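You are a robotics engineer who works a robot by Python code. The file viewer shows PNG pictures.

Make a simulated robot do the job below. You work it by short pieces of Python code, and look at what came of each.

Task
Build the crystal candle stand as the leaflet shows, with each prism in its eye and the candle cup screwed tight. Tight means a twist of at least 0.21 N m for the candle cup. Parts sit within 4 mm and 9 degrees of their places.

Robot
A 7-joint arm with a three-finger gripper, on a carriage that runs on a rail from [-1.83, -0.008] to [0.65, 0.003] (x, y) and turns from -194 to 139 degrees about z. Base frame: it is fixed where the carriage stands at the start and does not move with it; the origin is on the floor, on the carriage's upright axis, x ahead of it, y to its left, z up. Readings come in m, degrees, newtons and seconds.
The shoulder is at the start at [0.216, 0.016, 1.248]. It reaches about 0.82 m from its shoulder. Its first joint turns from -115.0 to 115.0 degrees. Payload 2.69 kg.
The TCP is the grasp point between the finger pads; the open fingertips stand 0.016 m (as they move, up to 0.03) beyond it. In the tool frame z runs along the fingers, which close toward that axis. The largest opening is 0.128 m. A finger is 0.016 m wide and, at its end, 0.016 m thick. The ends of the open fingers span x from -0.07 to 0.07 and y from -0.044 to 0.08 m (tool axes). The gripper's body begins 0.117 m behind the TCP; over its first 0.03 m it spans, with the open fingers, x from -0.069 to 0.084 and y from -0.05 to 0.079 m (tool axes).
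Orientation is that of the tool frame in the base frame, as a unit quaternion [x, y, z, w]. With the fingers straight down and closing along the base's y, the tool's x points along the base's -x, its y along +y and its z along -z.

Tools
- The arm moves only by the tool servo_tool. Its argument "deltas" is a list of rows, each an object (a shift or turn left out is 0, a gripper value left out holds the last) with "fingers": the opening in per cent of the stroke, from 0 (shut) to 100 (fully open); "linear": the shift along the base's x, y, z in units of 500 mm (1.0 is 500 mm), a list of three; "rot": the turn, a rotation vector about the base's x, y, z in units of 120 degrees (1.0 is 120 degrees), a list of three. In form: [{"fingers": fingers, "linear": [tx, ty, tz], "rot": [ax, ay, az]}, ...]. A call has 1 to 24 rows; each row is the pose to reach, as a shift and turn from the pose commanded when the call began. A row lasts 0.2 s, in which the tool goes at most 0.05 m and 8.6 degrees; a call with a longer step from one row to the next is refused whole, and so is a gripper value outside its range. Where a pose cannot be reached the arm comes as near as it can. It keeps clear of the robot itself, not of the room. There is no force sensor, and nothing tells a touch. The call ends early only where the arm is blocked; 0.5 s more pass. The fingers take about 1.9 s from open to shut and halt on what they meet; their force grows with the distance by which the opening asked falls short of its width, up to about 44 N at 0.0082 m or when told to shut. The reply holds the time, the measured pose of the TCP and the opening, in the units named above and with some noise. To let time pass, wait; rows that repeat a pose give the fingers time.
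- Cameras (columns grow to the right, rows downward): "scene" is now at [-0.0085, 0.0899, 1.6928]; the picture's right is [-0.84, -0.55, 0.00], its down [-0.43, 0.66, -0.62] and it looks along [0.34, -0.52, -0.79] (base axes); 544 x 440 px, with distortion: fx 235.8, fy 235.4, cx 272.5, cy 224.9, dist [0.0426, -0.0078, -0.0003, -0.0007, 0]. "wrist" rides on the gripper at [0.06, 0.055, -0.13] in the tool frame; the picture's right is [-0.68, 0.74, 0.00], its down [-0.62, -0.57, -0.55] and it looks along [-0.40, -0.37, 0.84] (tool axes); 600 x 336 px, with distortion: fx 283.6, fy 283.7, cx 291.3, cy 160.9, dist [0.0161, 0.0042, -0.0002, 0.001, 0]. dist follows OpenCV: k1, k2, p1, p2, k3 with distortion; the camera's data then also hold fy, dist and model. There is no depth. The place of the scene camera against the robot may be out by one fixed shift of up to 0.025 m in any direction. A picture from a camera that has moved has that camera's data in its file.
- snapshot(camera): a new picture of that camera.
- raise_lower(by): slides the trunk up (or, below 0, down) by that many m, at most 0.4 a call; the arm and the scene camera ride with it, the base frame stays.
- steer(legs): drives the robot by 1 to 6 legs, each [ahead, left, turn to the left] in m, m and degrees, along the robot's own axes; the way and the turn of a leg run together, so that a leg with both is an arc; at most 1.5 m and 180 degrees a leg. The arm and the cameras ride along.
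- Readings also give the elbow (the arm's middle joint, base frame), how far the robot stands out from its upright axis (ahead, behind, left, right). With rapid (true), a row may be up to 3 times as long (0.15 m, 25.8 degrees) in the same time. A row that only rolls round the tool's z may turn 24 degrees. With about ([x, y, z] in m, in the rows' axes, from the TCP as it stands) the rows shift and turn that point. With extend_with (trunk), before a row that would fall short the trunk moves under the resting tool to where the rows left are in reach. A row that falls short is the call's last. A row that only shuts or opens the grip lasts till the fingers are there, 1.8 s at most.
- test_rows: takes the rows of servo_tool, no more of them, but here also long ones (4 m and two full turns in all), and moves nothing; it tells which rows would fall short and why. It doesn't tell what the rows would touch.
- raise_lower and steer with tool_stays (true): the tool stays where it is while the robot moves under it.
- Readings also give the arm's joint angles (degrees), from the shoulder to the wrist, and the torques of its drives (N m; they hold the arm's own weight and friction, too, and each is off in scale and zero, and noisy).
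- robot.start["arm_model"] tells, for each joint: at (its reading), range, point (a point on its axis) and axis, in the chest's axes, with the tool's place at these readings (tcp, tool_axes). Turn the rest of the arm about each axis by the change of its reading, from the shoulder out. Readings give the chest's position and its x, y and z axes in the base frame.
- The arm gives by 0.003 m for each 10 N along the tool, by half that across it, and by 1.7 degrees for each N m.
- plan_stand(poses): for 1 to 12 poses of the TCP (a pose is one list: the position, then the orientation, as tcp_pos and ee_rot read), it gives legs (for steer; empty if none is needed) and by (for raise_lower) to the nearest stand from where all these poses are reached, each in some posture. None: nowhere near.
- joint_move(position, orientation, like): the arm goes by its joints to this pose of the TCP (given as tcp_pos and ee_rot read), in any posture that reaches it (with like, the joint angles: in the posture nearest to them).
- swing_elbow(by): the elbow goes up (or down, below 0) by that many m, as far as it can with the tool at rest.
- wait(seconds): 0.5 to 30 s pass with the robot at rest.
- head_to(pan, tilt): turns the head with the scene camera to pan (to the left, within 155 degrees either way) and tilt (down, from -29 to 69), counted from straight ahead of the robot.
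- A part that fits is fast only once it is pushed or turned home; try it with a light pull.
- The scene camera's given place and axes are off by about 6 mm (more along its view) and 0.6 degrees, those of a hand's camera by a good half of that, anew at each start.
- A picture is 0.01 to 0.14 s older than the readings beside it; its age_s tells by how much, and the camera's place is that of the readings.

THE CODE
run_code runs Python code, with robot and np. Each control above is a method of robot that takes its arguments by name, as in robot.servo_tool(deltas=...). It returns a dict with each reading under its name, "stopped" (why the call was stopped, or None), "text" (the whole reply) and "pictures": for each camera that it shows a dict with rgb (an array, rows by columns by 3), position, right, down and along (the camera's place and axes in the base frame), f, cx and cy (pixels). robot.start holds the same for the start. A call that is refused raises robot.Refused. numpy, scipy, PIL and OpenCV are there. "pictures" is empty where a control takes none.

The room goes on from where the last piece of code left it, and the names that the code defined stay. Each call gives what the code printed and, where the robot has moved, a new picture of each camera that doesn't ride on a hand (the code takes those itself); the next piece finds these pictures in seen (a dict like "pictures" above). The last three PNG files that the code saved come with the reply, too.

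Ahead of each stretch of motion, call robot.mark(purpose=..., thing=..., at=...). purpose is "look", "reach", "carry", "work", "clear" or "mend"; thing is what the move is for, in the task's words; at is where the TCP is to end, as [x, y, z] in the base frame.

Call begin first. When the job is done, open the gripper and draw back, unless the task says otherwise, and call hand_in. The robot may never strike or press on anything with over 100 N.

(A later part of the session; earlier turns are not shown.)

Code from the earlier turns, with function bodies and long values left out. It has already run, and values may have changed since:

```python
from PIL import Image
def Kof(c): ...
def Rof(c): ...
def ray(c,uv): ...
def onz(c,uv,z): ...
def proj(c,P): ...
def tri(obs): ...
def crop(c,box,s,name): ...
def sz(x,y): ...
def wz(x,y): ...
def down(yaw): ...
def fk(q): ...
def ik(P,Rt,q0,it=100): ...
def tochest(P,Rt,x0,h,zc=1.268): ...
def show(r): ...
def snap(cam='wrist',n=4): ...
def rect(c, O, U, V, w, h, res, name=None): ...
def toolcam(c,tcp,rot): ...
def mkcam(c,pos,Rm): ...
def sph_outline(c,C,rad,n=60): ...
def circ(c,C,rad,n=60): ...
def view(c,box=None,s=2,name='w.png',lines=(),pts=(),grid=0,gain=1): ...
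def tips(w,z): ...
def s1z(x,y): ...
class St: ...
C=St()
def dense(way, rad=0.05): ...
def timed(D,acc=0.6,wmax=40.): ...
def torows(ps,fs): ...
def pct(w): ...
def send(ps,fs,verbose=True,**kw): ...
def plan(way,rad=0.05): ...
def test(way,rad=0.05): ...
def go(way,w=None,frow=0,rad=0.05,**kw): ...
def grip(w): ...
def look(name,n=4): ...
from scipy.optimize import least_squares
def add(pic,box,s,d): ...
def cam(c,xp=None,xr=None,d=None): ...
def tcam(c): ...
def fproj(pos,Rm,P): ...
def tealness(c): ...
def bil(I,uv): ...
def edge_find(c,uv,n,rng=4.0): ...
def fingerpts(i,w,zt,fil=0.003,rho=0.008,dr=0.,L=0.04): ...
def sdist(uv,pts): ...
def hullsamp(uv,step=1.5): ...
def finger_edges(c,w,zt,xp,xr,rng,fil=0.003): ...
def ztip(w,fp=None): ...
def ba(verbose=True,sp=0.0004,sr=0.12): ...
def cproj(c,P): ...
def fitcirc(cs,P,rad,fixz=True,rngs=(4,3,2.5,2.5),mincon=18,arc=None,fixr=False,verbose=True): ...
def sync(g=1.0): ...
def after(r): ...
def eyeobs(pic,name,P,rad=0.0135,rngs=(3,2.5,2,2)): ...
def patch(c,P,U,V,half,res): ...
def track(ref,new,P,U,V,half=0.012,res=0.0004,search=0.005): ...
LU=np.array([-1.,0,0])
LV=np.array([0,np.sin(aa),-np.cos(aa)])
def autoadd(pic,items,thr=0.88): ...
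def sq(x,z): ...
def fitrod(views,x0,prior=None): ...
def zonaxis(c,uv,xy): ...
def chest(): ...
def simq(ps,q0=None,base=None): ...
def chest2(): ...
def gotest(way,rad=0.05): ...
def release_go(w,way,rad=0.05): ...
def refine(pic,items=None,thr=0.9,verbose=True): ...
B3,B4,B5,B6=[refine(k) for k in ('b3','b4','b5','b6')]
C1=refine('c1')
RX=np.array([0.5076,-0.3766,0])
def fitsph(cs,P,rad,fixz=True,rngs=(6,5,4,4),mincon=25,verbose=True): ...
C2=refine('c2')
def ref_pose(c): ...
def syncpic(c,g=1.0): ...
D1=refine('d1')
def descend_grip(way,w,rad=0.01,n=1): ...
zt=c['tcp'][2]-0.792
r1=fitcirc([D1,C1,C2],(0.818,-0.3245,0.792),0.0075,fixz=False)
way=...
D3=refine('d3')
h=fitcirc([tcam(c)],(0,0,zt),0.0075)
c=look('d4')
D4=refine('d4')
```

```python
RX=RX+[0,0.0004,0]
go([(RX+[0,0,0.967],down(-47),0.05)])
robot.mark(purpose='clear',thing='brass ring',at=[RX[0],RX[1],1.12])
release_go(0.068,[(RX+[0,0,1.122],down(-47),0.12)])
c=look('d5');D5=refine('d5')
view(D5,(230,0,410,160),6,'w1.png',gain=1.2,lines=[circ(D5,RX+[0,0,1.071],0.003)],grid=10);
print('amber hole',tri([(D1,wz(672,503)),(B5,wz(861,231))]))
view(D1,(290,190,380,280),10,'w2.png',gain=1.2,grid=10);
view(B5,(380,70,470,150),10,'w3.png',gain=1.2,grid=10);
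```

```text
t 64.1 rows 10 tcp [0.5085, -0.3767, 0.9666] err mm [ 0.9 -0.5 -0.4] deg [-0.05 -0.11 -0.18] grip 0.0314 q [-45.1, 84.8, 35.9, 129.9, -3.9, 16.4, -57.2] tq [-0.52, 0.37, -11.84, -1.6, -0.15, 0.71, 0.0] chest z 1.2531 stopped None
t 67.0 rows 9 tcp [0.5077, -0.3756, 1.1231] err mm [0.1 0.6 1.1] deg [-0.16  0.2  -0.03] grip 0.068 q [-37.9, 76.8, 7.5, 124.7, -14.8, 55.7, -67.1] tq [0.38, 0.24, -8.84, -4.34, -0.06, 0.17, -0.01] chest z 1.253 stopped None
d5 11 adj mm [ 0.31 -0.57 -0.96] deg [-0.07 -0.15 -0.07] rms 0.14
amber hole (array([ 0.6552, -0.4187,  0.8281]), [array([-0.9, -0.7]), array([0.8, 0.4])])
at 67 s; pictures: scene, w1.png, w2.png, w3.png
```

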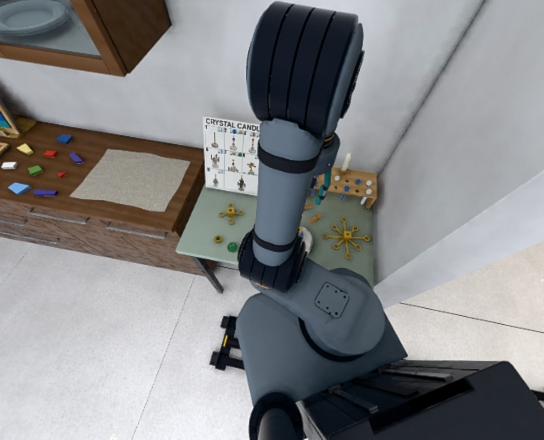

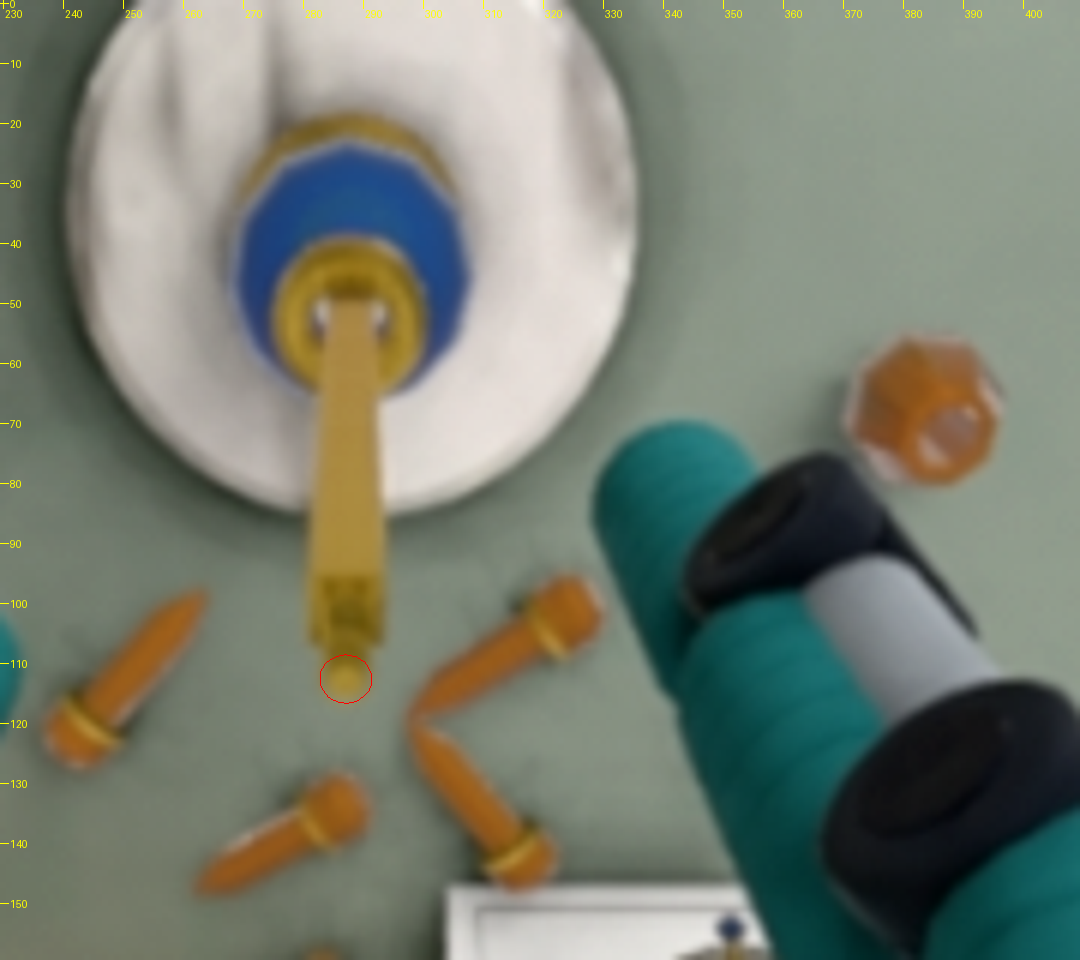

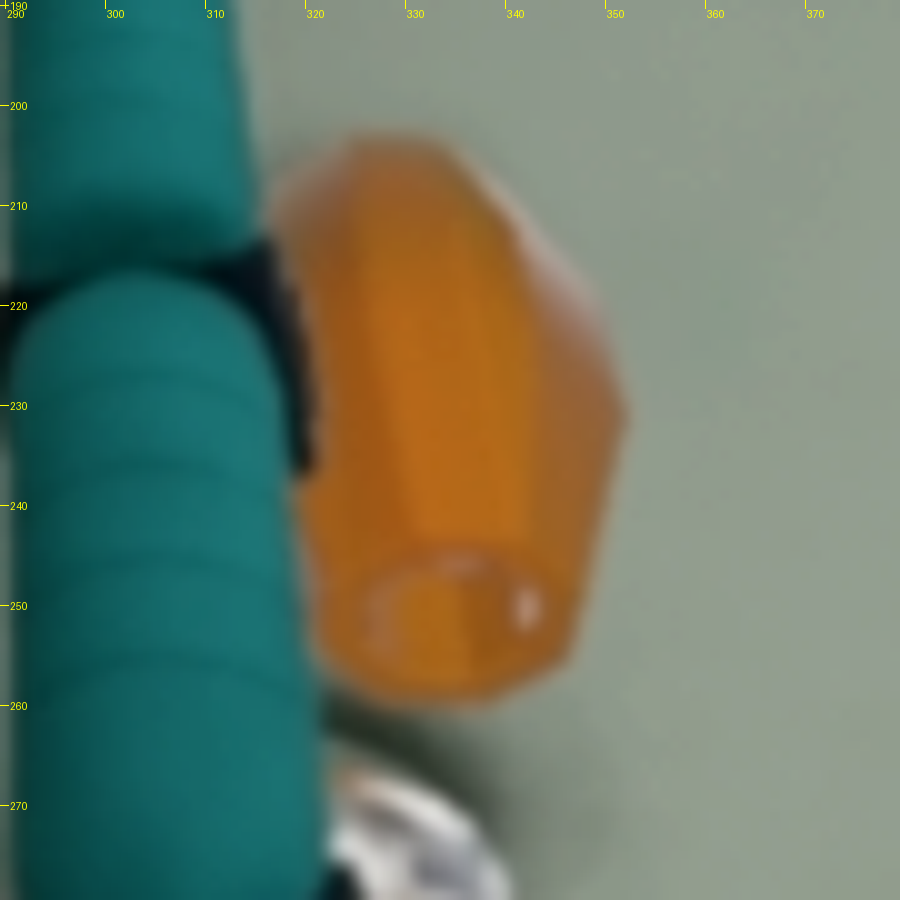

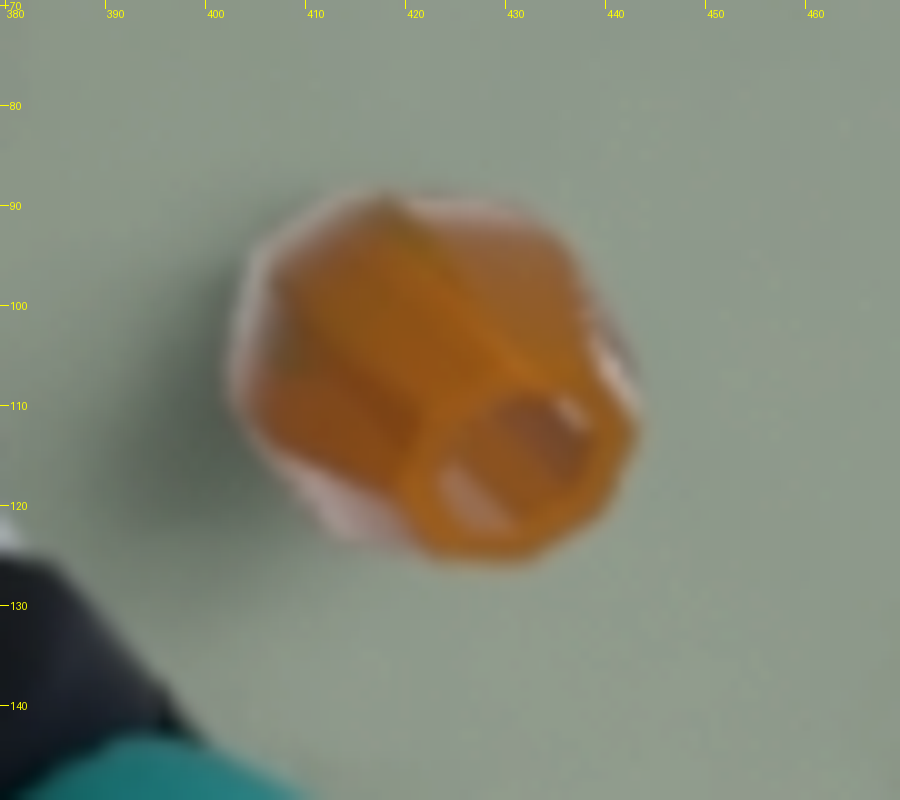

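```python
PA,e=tri([(D1,(334.3,250.5)),(B5,(430.3,115.3)),(D5,(230+950/6-.5,433/6-.5))]);print(PA,e)
robot.mark(purpose='reach',thing='amber bead',at=[PA[0],PA[1],0.824])
way=[((PA[0]-0.01,PA[1],1.115),down(-47),0.2),((PA[0],PA[1],0.875),down(-47),0.16)]
gotest(way,0.05);go(way,rad=0.05)
c=look('e1');E1=refine('e1')
view(E1,None,2,'w2.png',gain=1.2);
view(E1,(250,65,330,145),10,'w1.png',gain=1.2,lines=[circ(E1,PA,0.0075),circ(E1,[PA[0],PA[1],0.8045],0.017)],grid=10);
```

```text
[ 0.6548 -0.4181  0.8287] [array([-0. , -0.1]), array([ 0.5, -0.2]), array([-0.3,  0.2])]
t 70.1 rows 13 tcp [0.6534, -0.4171, 0.8744] err mm [-1.4  1.  -0.6] deg [ 0.    0.   -0.03] grip 0.068 q [-53.5, 68.4, 58.9, 105.6, -4.4, 17.9, -32.7] tq [-0.83, 0.14, -15.18, -2.35, 0.07, -0.02, -0.02] chest z 1.2526 stopped None
e1 no features
at 70 s; pictures: scene, w2.png, w1.png
```

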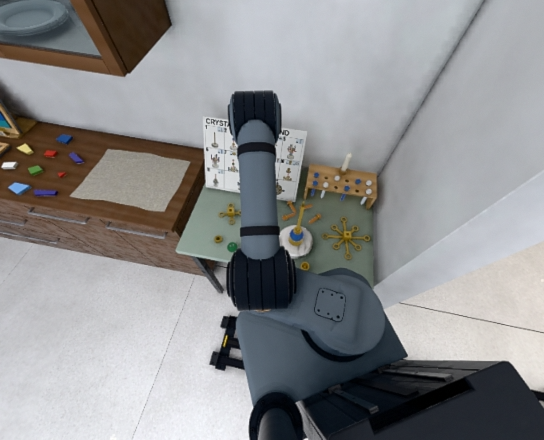

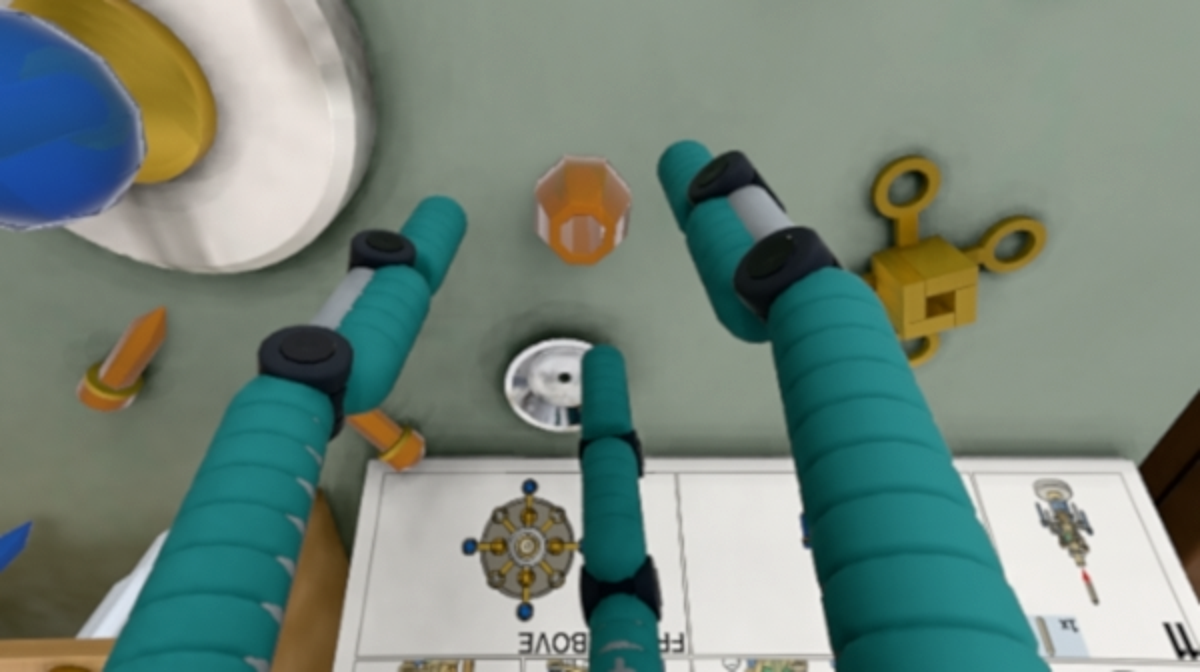

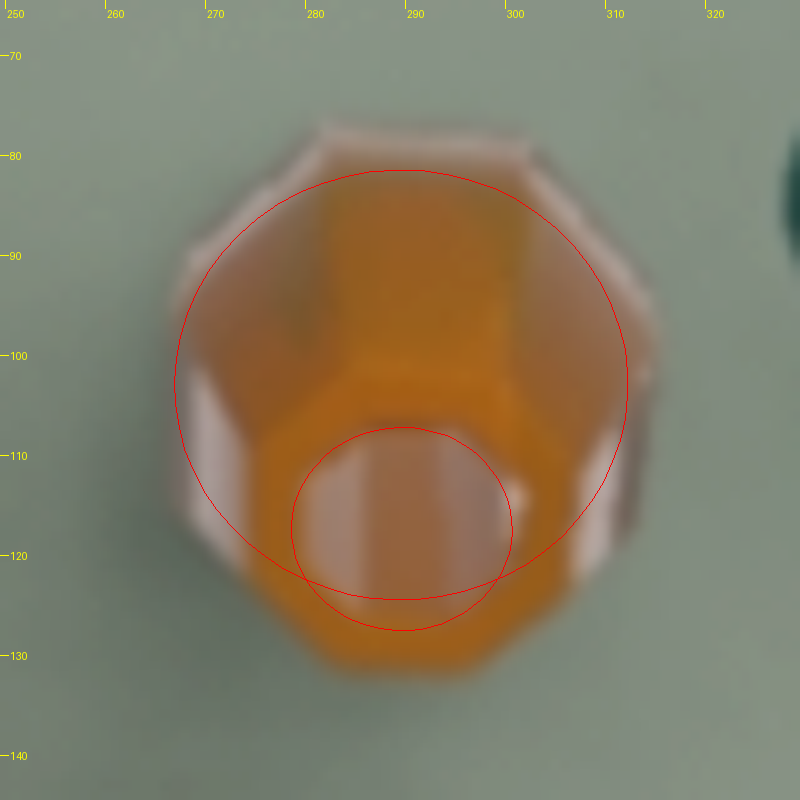

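```python
PA=onz(E1,(290.7,117.2),0.8287);print(PA)
sync(0.5)
descend_grip([((PA[0],PA[1],0.8225),down(-47),0.045)],0.0325)
c=look('e2');E2=refine('e2')
zt=c['tcp'][2]-0.8287;print(zt)
view(E2,(240,80,340,190),9,'w1.png',gain=1.3,lines=[circ(tcam(c),(0,0,zt),0.0075),circ(tcam(c),(0,0,zt+0.0245),0.0185)],grid=10);
rect(E1,np.array([0.668,-0.619,0.865]),LU,LV,0.08,0.09,0.0001,'l.png');
```

```text
[ 0.6555 -0.4178  0.8287]
t 72.7 rows 9 tcp [0.6555, -0.4172, 0.8238] err mm [0.  0.6 1.3] deg [ 0.    0.   -0.03] grip 0.0372 q [-52.6, 66.9, 68.4, 100.6, -3.2, 12.6, -30.8] tq [-0.19, 0.02, -15.3, -2.17, -0.01, 0.01, 0.03] chest z 1.2525 stopped None
e2 no features
-0.0049000000000000155
at 73 s; pictures: scene, w1.png, l.png
```

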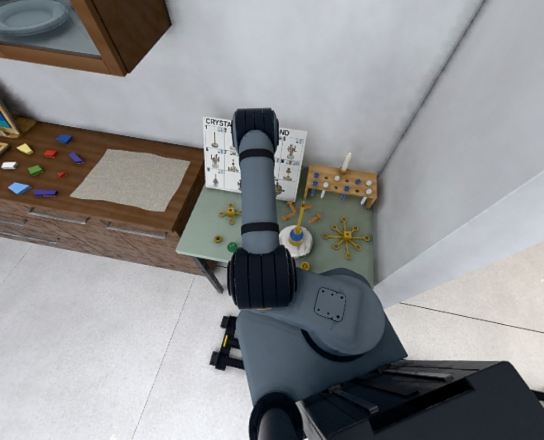

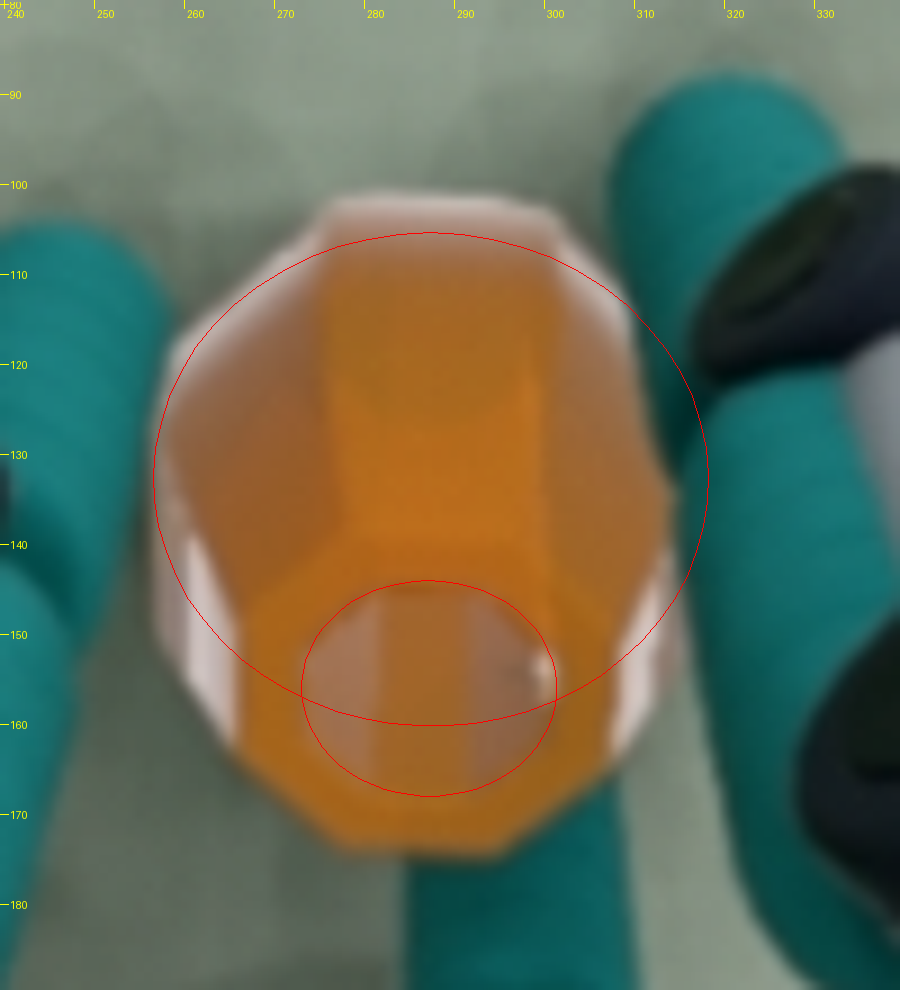

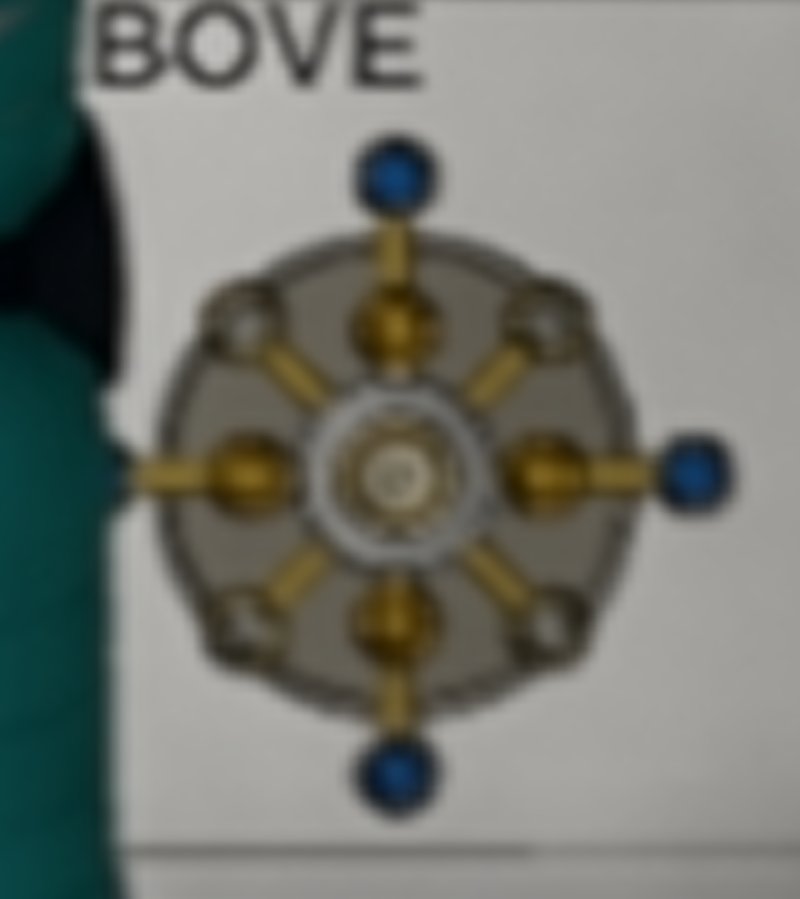

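```python
robot.mark(purpose='carry',thing='amber bead',at=[RX[0],RX[1],0.978])
way=[((C.p[0],C.p[1],0.85),down(-47),0.08,0.005),((C.p[0]-0.02,C.p[1]+0.005,1.145),down(-47),0.18),(RX+[0,0,1.145],down(-47),0.14,0.012),(RX+[0,0,1.124],down(-47),0.04)]
gotest(way,0.05);go(way,rad=0.05)
c=look('e3');E3=refine('e3');syncpic(c,0.6)
view(E3,(220,20,360,190),6,'w1.png',gain=1.3,lines=[circ(tcam(c),(0,0,zt),0.0075),circ(E3,RX+[0,0,0.894],0.016)],grid=10);
```

```text
t 76.6 rows 17 tcp [0.5075, -0.3766, 1.1245] err mm [-0.1 -0.4  0.5] deg [ 0.    0.   -0.03] grip 0.0372 q [-34.3, 72.6, 5.7, 126.5, -14.8, 55.8, -66.4] tq [-0.65, 0.25, -8.34, -4.64, 0.07, -0.02, -0.02] chest z 1.2525 stopped None
e3 16 adj mm [ 0.01 -0.33 -0.35] deg [-0.09 -0.01 -0.09] rms 0.16
pose vs rod mm [-0.09 -0.73] z 1.1242
at 77 s; pictures: scene, w1.png
```

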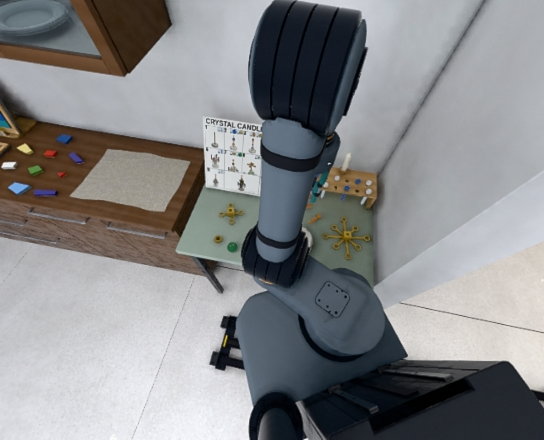

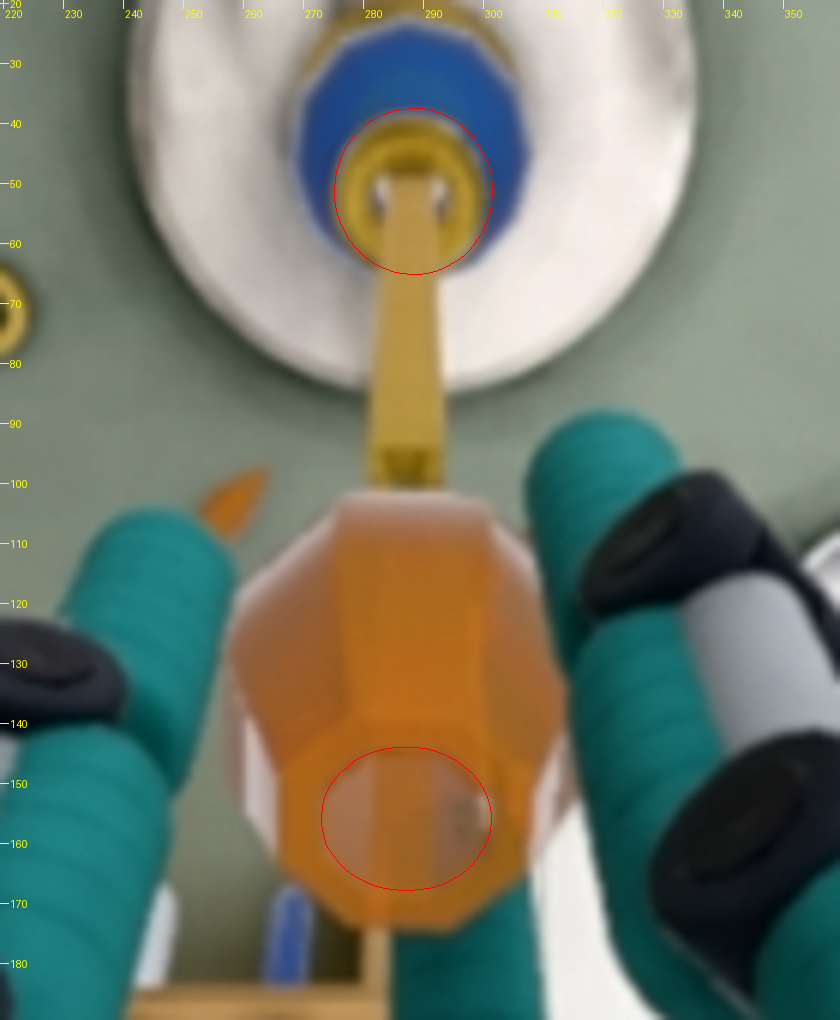

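```python
go([(RX+[0,0.0002,1.105],down(-47),0.04),(RX+[0,0.0002,1.055],down(-47),0.028)],rad=0.004)
c=look('e4');E4=refine('e4');syncpic(c,0.5)
view(E4,(220,40,360,200),6,'w1.png',gain=1.3,lines=[circ(tcam(c),(0,0,zt),0.0075),circ(E4,RX+[0,0,1.071],0.003)],grid=10);
```

```text
t 79.4 rows 12 tcp [0.5065, -0.3755, 1.0556] err mm [-1.1  0.5  0.6] deg [-0.26 -0.01  0.23] grip 0.0372 q [-42.7, 82.0, 19.2, 128.6, -9.6, 37.2, -62.6] tq [-1.61, -0.24, -9.04, -2.4, 0.23, 1.0, 0.0] chest z 1.2545 stopped None
e4 14 adj mm [ 0.42 -0.96 -0.52] deg [-0.07  0.02  0.09] rms 0.15
pose vs rod mm [-0.68 -0.26] z 1.0551
at 79 s; pictures: scene, w1.png
```

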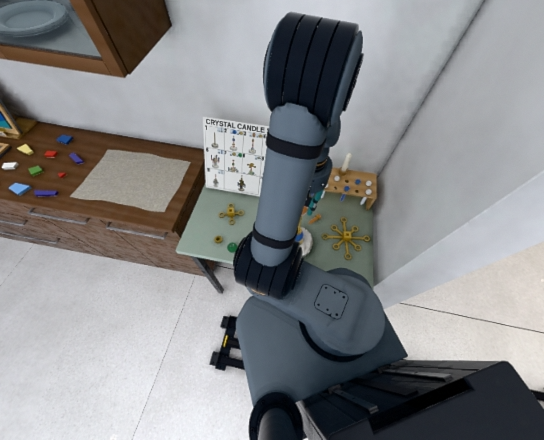

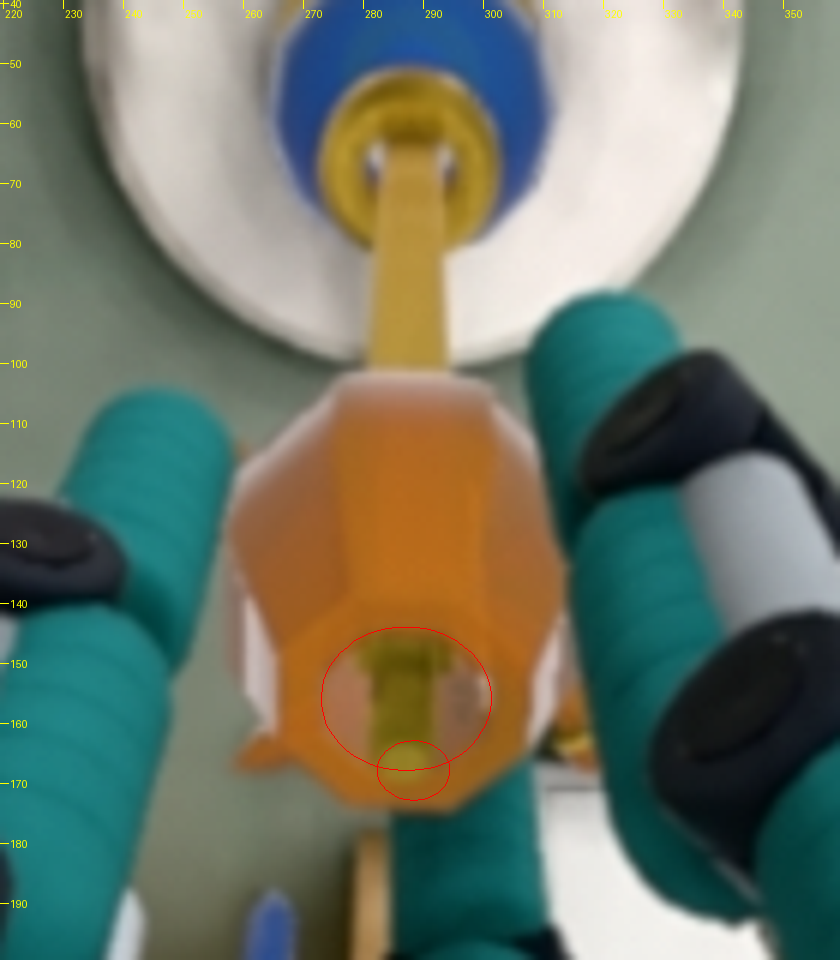

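```python
C.p=np.array([RX[0]-0.001,RX[1]+0.0005,C.p[2]])
go([(RX+[0,0,1.045],down(-47),0.04),(RX+[0,0,0.967],down(-47),0.045)],rad=0.004)
c=look('e5');E5=refine('e5')
robot.mark(purpose='clear',thing='amber bead',at=[RX[0],RX[1],1.12])
release_go(0.066,[(RX+[0,0,1.122],down(-47),0.12)])
c=look('e6');E6=refine('e6')
view(E6,(230,0,410,160),6,'w1.png',gain=1.2,lines=[circ(E6,RX+[0,0,1.071],0.003),circ(E6,RX+[0,0,0.9427],0.0075)],grid=10);
view(E5,None,2,'w2.png',gain=1.2);
```

```text
t 81.9 rows 11 tcp [0.5091, -0.3766, 0.9689] err mm [ 1.5 -0.4  1.9] deg [-0.26 -0.01  0.23] grip 0.0372 q [-45.1, 84.5, 36.2, 129.8, -4.1, 16.0, -57.1] tq [-1.03, -0.22, -10.87, -1.41, 0.14, 0.85, 0.01] chest z 1.2545 stopped None
e5 11 adj mm [-0.47 -0.71 -0.83] deg [ 0.07  0.18 -0.03] rms 0.1
t 84.5 rows 9 tcp [0.5098, -0.3764, 1.1224] err mm [ 2.2 -0.2  0.4] deg [-0.11  0.05 -0.29] grip 0.0655 q [-38.1, 76.6, 7.7, 125.0, -14.6, 55.0, -66.2] tq [0.65, -0.26, -8.24, -4.84, -0.05, 0.18, -0.01] chest z 1.2544 stopped None
e6 12 adj mm [ 0.18 -0.18 -0.22] deg [-0.08 -0.01  0.06] rms 0.15
at 85 s; pictures: scene, w1.png, w2.png
```

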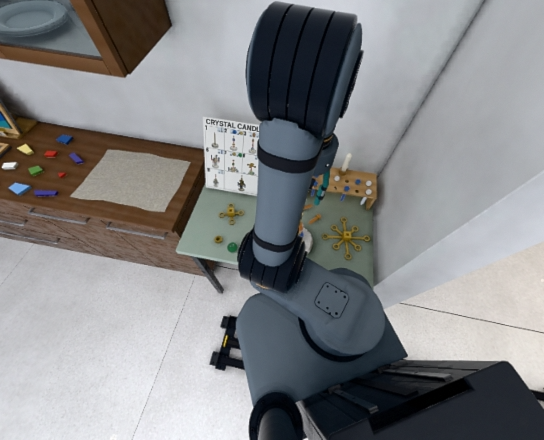

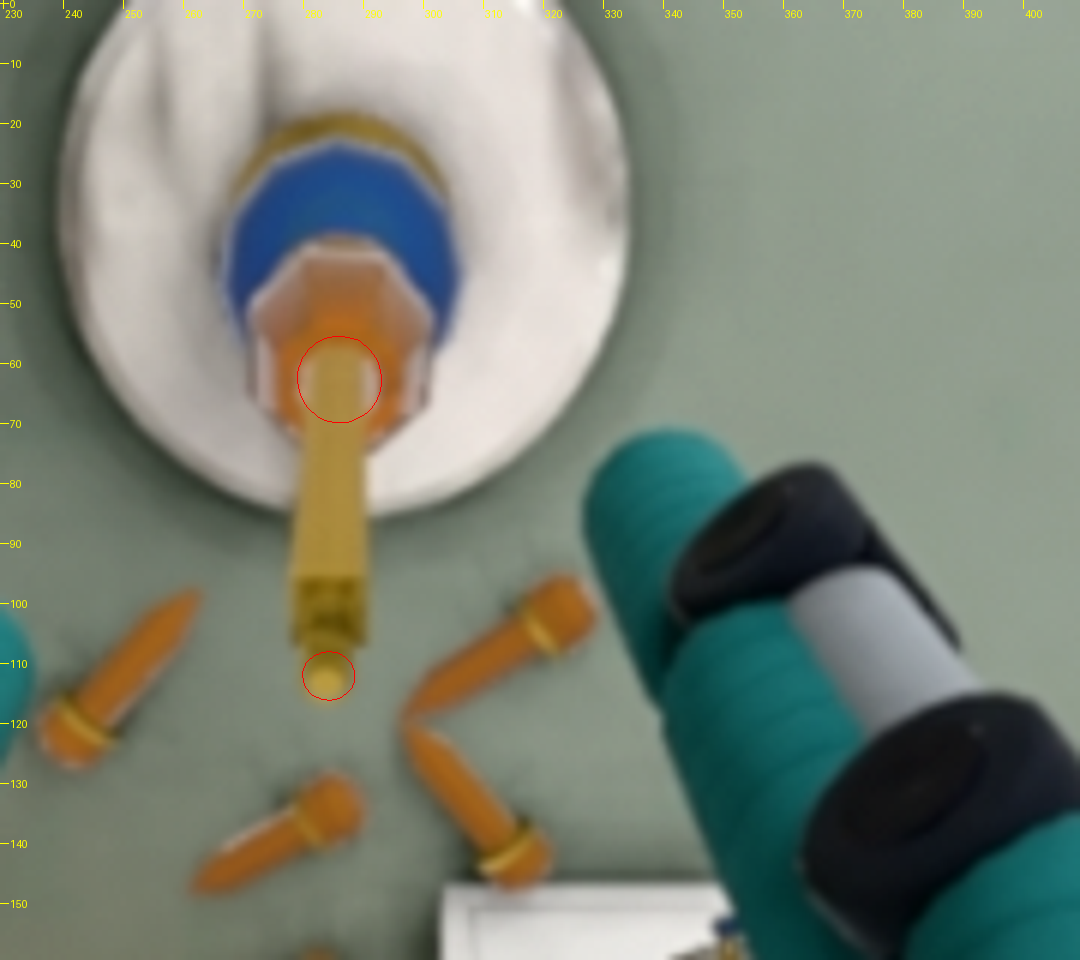

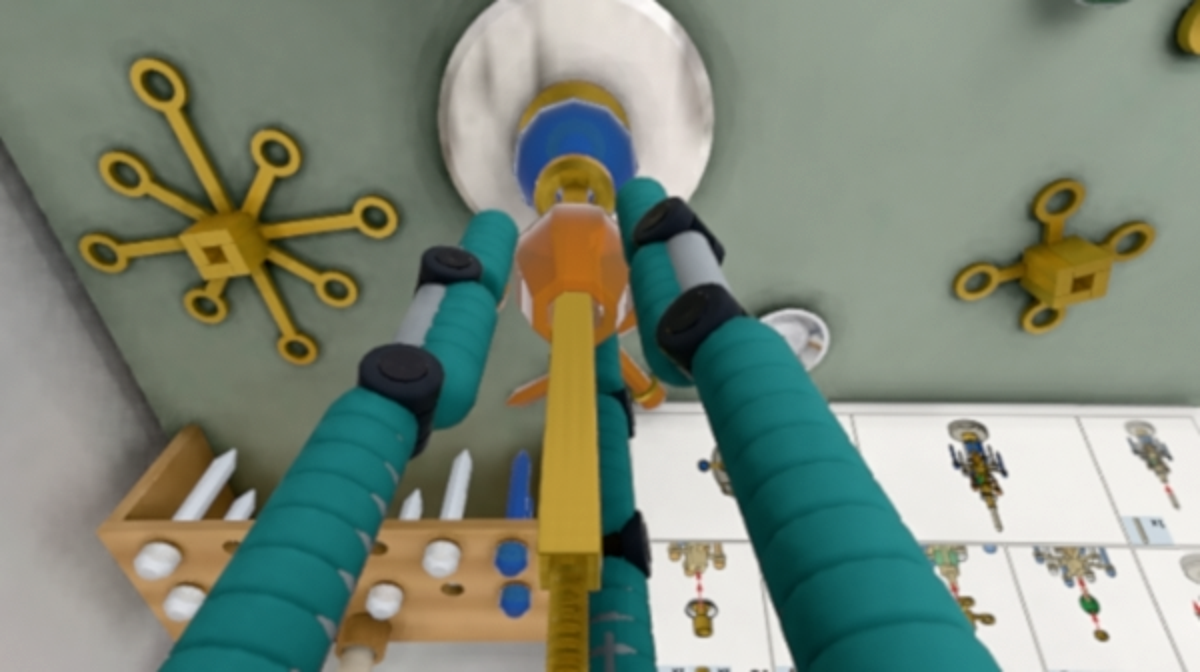

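```python
E5=cam('e5');
view(E5,(30,20,210,195),7,'w1.png',gain=1.2,grid=10);
view(E1,(20,140,230,250),7,'w2.png',gain=1.2,grid=10);
view(D1,(150,235,280,336),10,'w3.png',gain=1.2,grid=10);
```

```text
at 85 s; pictures: w1.png, w2.png, w3.png
```

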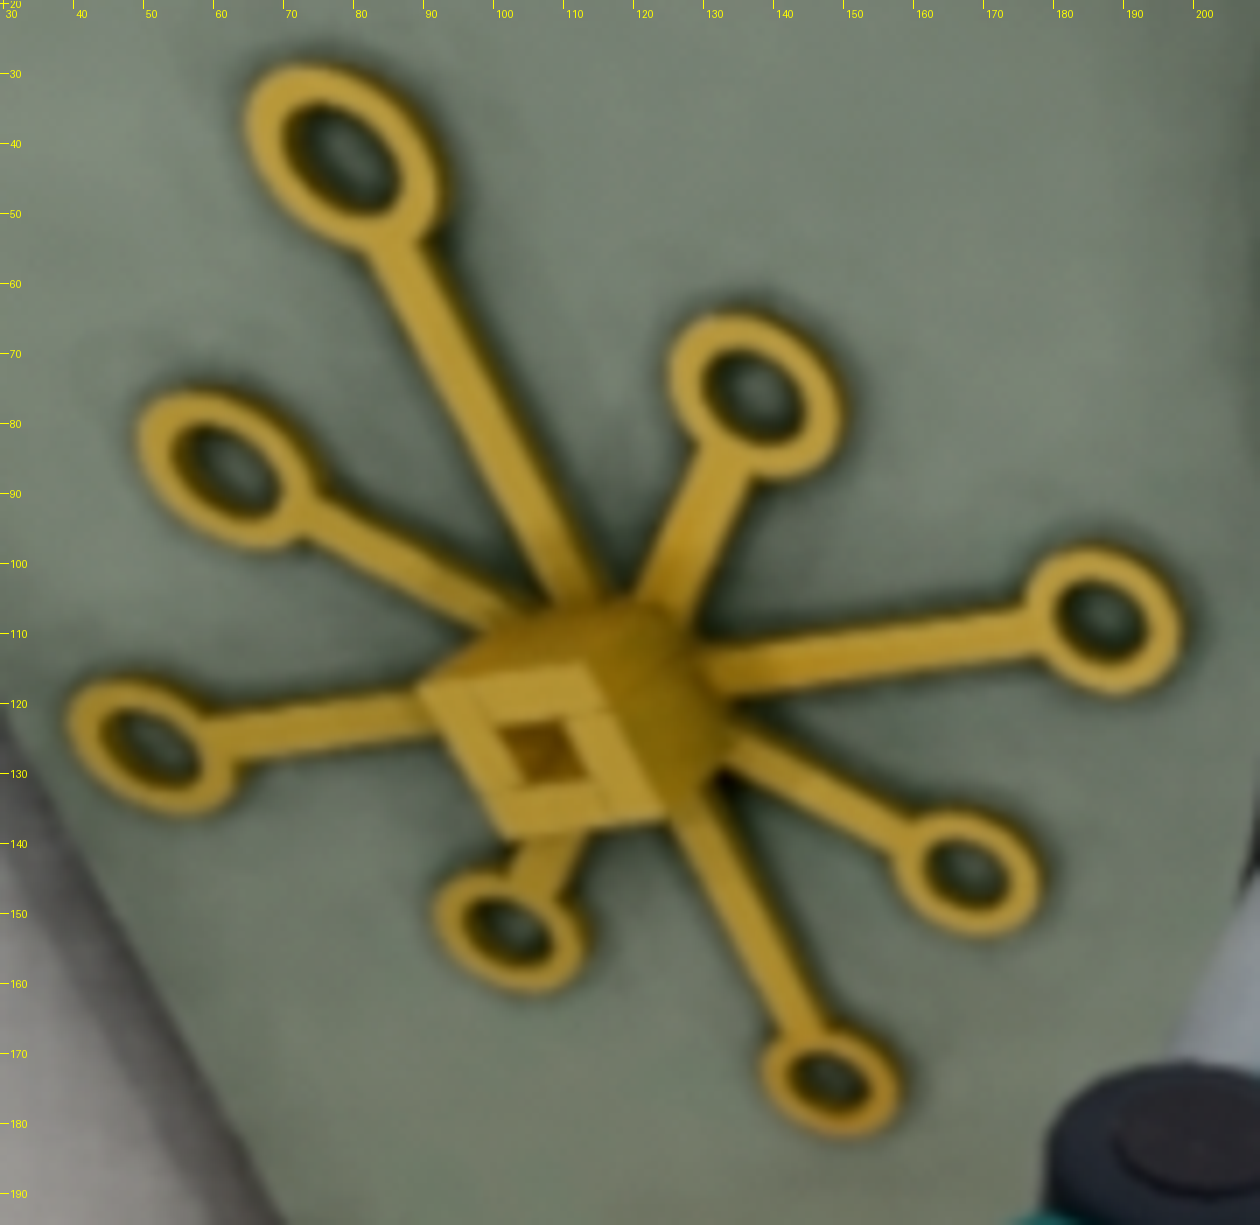

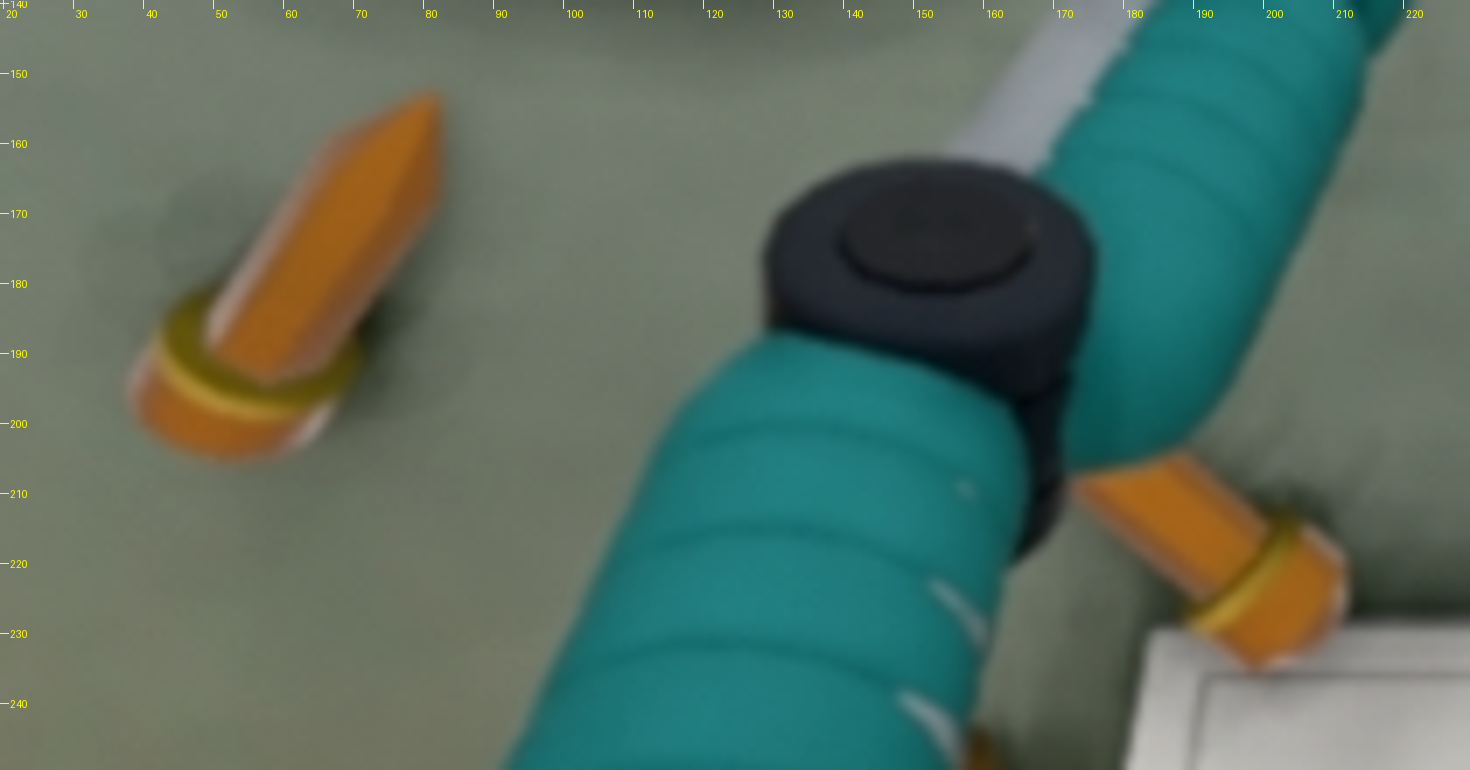

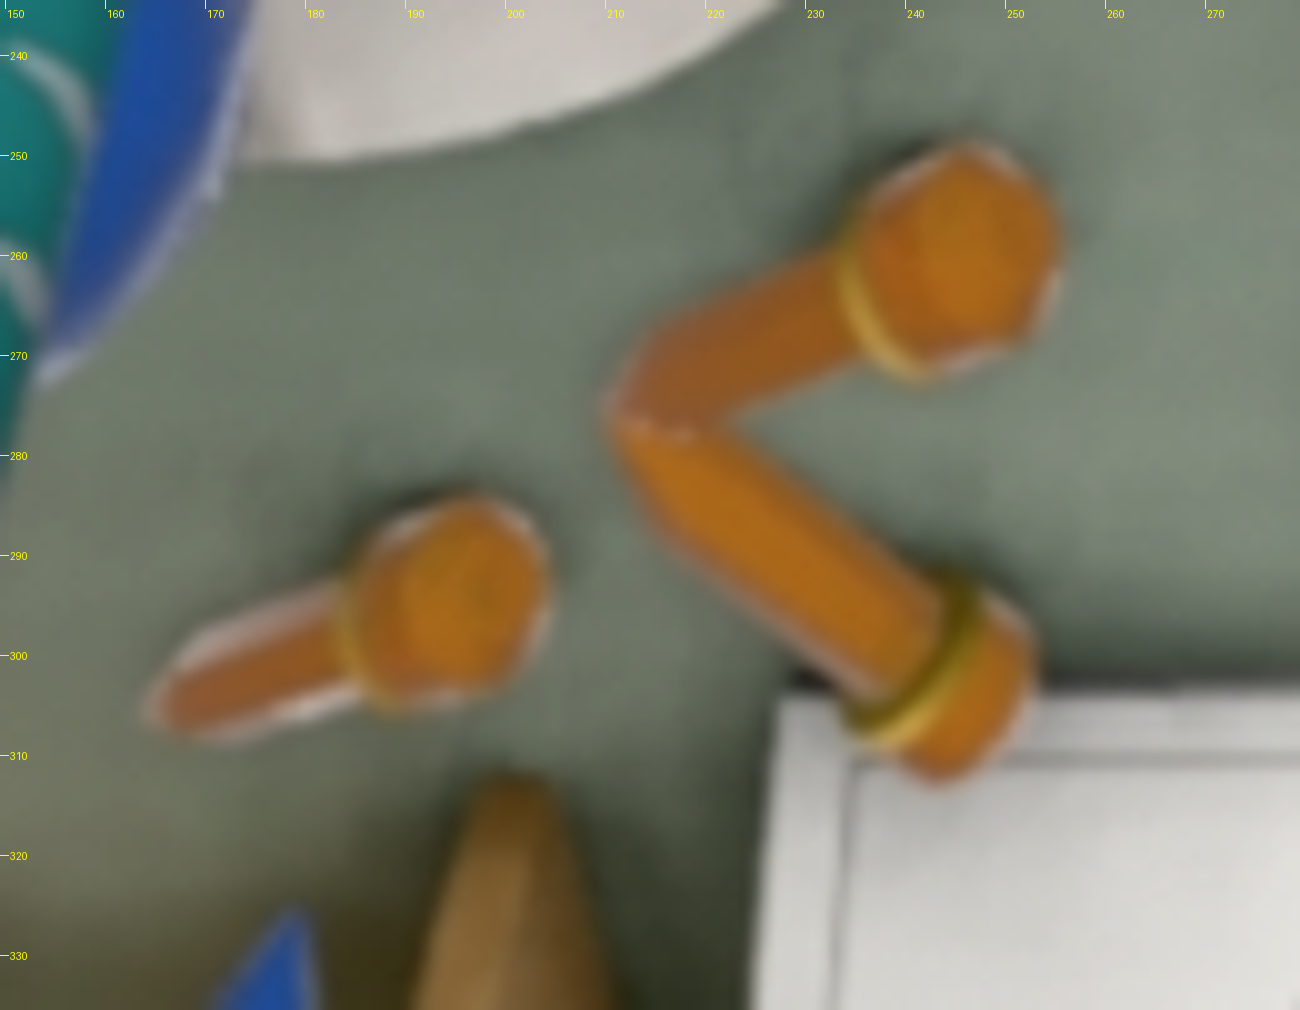

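```python
def e6z(x,y): return (230+x/6-.5,y/6-.5)
def d1z(x,y): return (150+x/10-.5,235+y/10-.5)
AM0={1:(e6z(200,592),e6z(88,726)),2:(e6z(192,890),e6z(308,820)),3:(e6z(404,716),e6z(540,630)),4:(e6z(405,725),e6z(506,846))}
AP={}
for k,(t,h) in AM0.items():
    AP[k]=np.r_[onz(E6,t,0.7845),onz(E6,h,0.791)];print(k,AP[k],np.linalg.norm(AP[k][:3]-AP[k][3:]))
# profile measured from the collar's middle toward the tip (s>0) ; params: Ltip,Ltaper,rs,rc,rh,hh,Ltop,rt
PP=np.array([0.052,0.012,0.006,0.011,0.0105,0.009,0.016,0.006])
def frame(a):
    a=a/np.linalg.norm(a);u=np.cross(a,[0.1,0.2,1.]) if abs(a[2])<0.9 else np.cross(a,[1.,0,0]);u/=np.linalg.norm(u);return a,u,np.cross(a,u)
def revolve(P,a,prof,n=32):
    a,u,v=frame(a);t=np.linspace(0,2*np.pi,n,endpoint=False)[:,None]
    return np.concatenate([P+a*s+r*(np.cos(t)*u+np.sin(t)*v) for s,r in prof])
def prism_parts(P,a,pp):
    Lt,Ta,rs,rc,rh,hh,Lh,rt=pp
    return [revolve(P,a,[(0,rs),(Lt-Ta,rs),(Lt,0.0005)]),revolve(P,a,[(0.0013,rc),(-0.0013,rc),(-0.0014,rh),(-hh,rh),(-Lh,rt)])]
def prism_outline(c,P,a,pp):
    H=[cproj(c,q) for q in prism_parts(P,a,pp)];o=[]
    for i in (0,1):
        p,n=hullsamp(H[i],1.0);m=sdist(H[1-i],p)[0]>2.0;o.append((p[m],n[m]))
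    return H,o
def axis_of(az,el): return np.array([np.cos(el)*np.cos(az),np.cos(el)*np.sin(az),np.sin(el)])
def orange(x): return x[:,0]-x[:,2]
def fitprisms(views,poses,pp,fitshape=True,rngs=(4,3,2.5,2.5),isobj=lambda ci,co:(orange(ci)>25)&(orange(co)<25),prior=None):
    keys=list(poses);x=np.r_[np.concatenate([poses[k] for k in keys]),pp];nk=5*len(keys);x0=x.copy()
    for rng in rngs:
        E=[]
        for j,k in enumerate(keys):
            y=x[5*j:5*j+5]
            for c in views[k]:
                H,o=prism_outline(c,y[:3],axis_of(*y[3:]),x[nk:])
                for i,(p,n) in enumerate(o):
                    if not len(p): continue
                    e,con,ci,co=edge_find(c,p,n,rng);tl=(co[:,1]+co[:,2])/2-co[:,0]
                    ok=(con>20)&isobj(ci,co)&(tl<28)&(co.mean(1)>45)&(p.min(1)>4)&(p[:,0]<595)&(p[:,1]<331)
                    if ok.sum(): E.append((j,c,i,e[ok]))
        def f(z):
            x_=np.r_[z,x[nk:]] if not fitshape else z;parts=[prism_parts(x_[5*j:5*j+3],axis_of(*x_[5*j+3:5*j+5]),x_[nk:]) for j in range(len(keys))]
            o=[sdist(cproj(c,parts[j][i]),e)[0] for j,c,i,e in E]
            return np.r_[np.concatenate(o),(x_[nk:]-x0[nk:])/0.004,prior(x_) if prior else []]
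        z=x if fitshape else x[:nk];sc=np.r_[[.001,.001,.001,.03,.03]*len(keys),[.001]*8][:len(z)]
        s=least_squares(f,z,x_scale=sc,loss='soft_l1',f_scale=0.4,max_nfev=12);x[:len(z)]=s.x
    print('rms',np.sqrt(np.mean(s.fun**2)).round(2),len(s.fun),'shape mm',(x[nk:]*1e3).round(1))
    return {k:x[5*j:5*j+5].copy() for j,k in enumerate(keys)},x[nk:].copy()
poses={}
for k,v in AP.items():
    d=v[:3]-v[3:];poses[k]=np.r_[v[3:],np.arctan2(d[1],d[0]),np.radians(-7)]
A1c=cam('a1');V1=cam('W1')
views={1:[E6,E1,V1,B6],2:[E6,D1,A1c],3:[E6,D1,A1c,V1],4:[E6,D1,A1c,V1,E1]}
AMB,PP=fitprisms(views,poses,PP)
for k,v in AMB.items(): print(k,v[:3],np.degrees(v[3:]).round(1))
def pl(c,v,pp): return [p for p,n in prism_outline(c,v[:3],axis_of(*v[3:]),pp)[1]]
def drawp(c,v,pp): return [hullsamp(cproj(c,q),1.0)[0] for q in prism_parts(v[:3],axis_of(*v[3:]),pp)]
view(D1,(150,235,280,336),10,'w3.png',gain=1.2,lines=sum([drawp(D1,v,PP) for v in AMB.values()],[]));
view(E6,(225,85,345,160),10,'w2.png',gain=1.2,lines=sum([drawp(E6,v,PP) for v in AMB.values()],[]));
```

```text
1 [ 0.4653 -0.4767  0.7845  0.4305 -0.5159  0.791 ] 0.052856050341714436
2 [ 0.4577 -0.5766  0.7845  0.4955 -0.5475  0.791 ] 0.04812524095438023
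3 [ 0.5247 -0.5155  0.7845  0.5633 -0.4854  0.791 ] 0.04935700193825777
4 [ 0.5251 -0.5185  0.7845  0.557  -0.5566  0.791 ] 0.050130895063189934
rms 0.32 1368 shape mm [51.5 14.5  5.9 10.3 10.   9.8 14.5  7.1]
1 [ 0.4316 -0.5132  0.7892] [48.1 -7.1]
2 [ 0.4968 -0.5479  0.7904] [-142.6   -9.2]
3 [ 0.5633 -0.4838  0.7909] [-142.1   -5.5]
4 [ 0.5561 -0.5555  0.7905] [131.2  -7.5]
at 85 s; pictures: w3.png, w2.png
```

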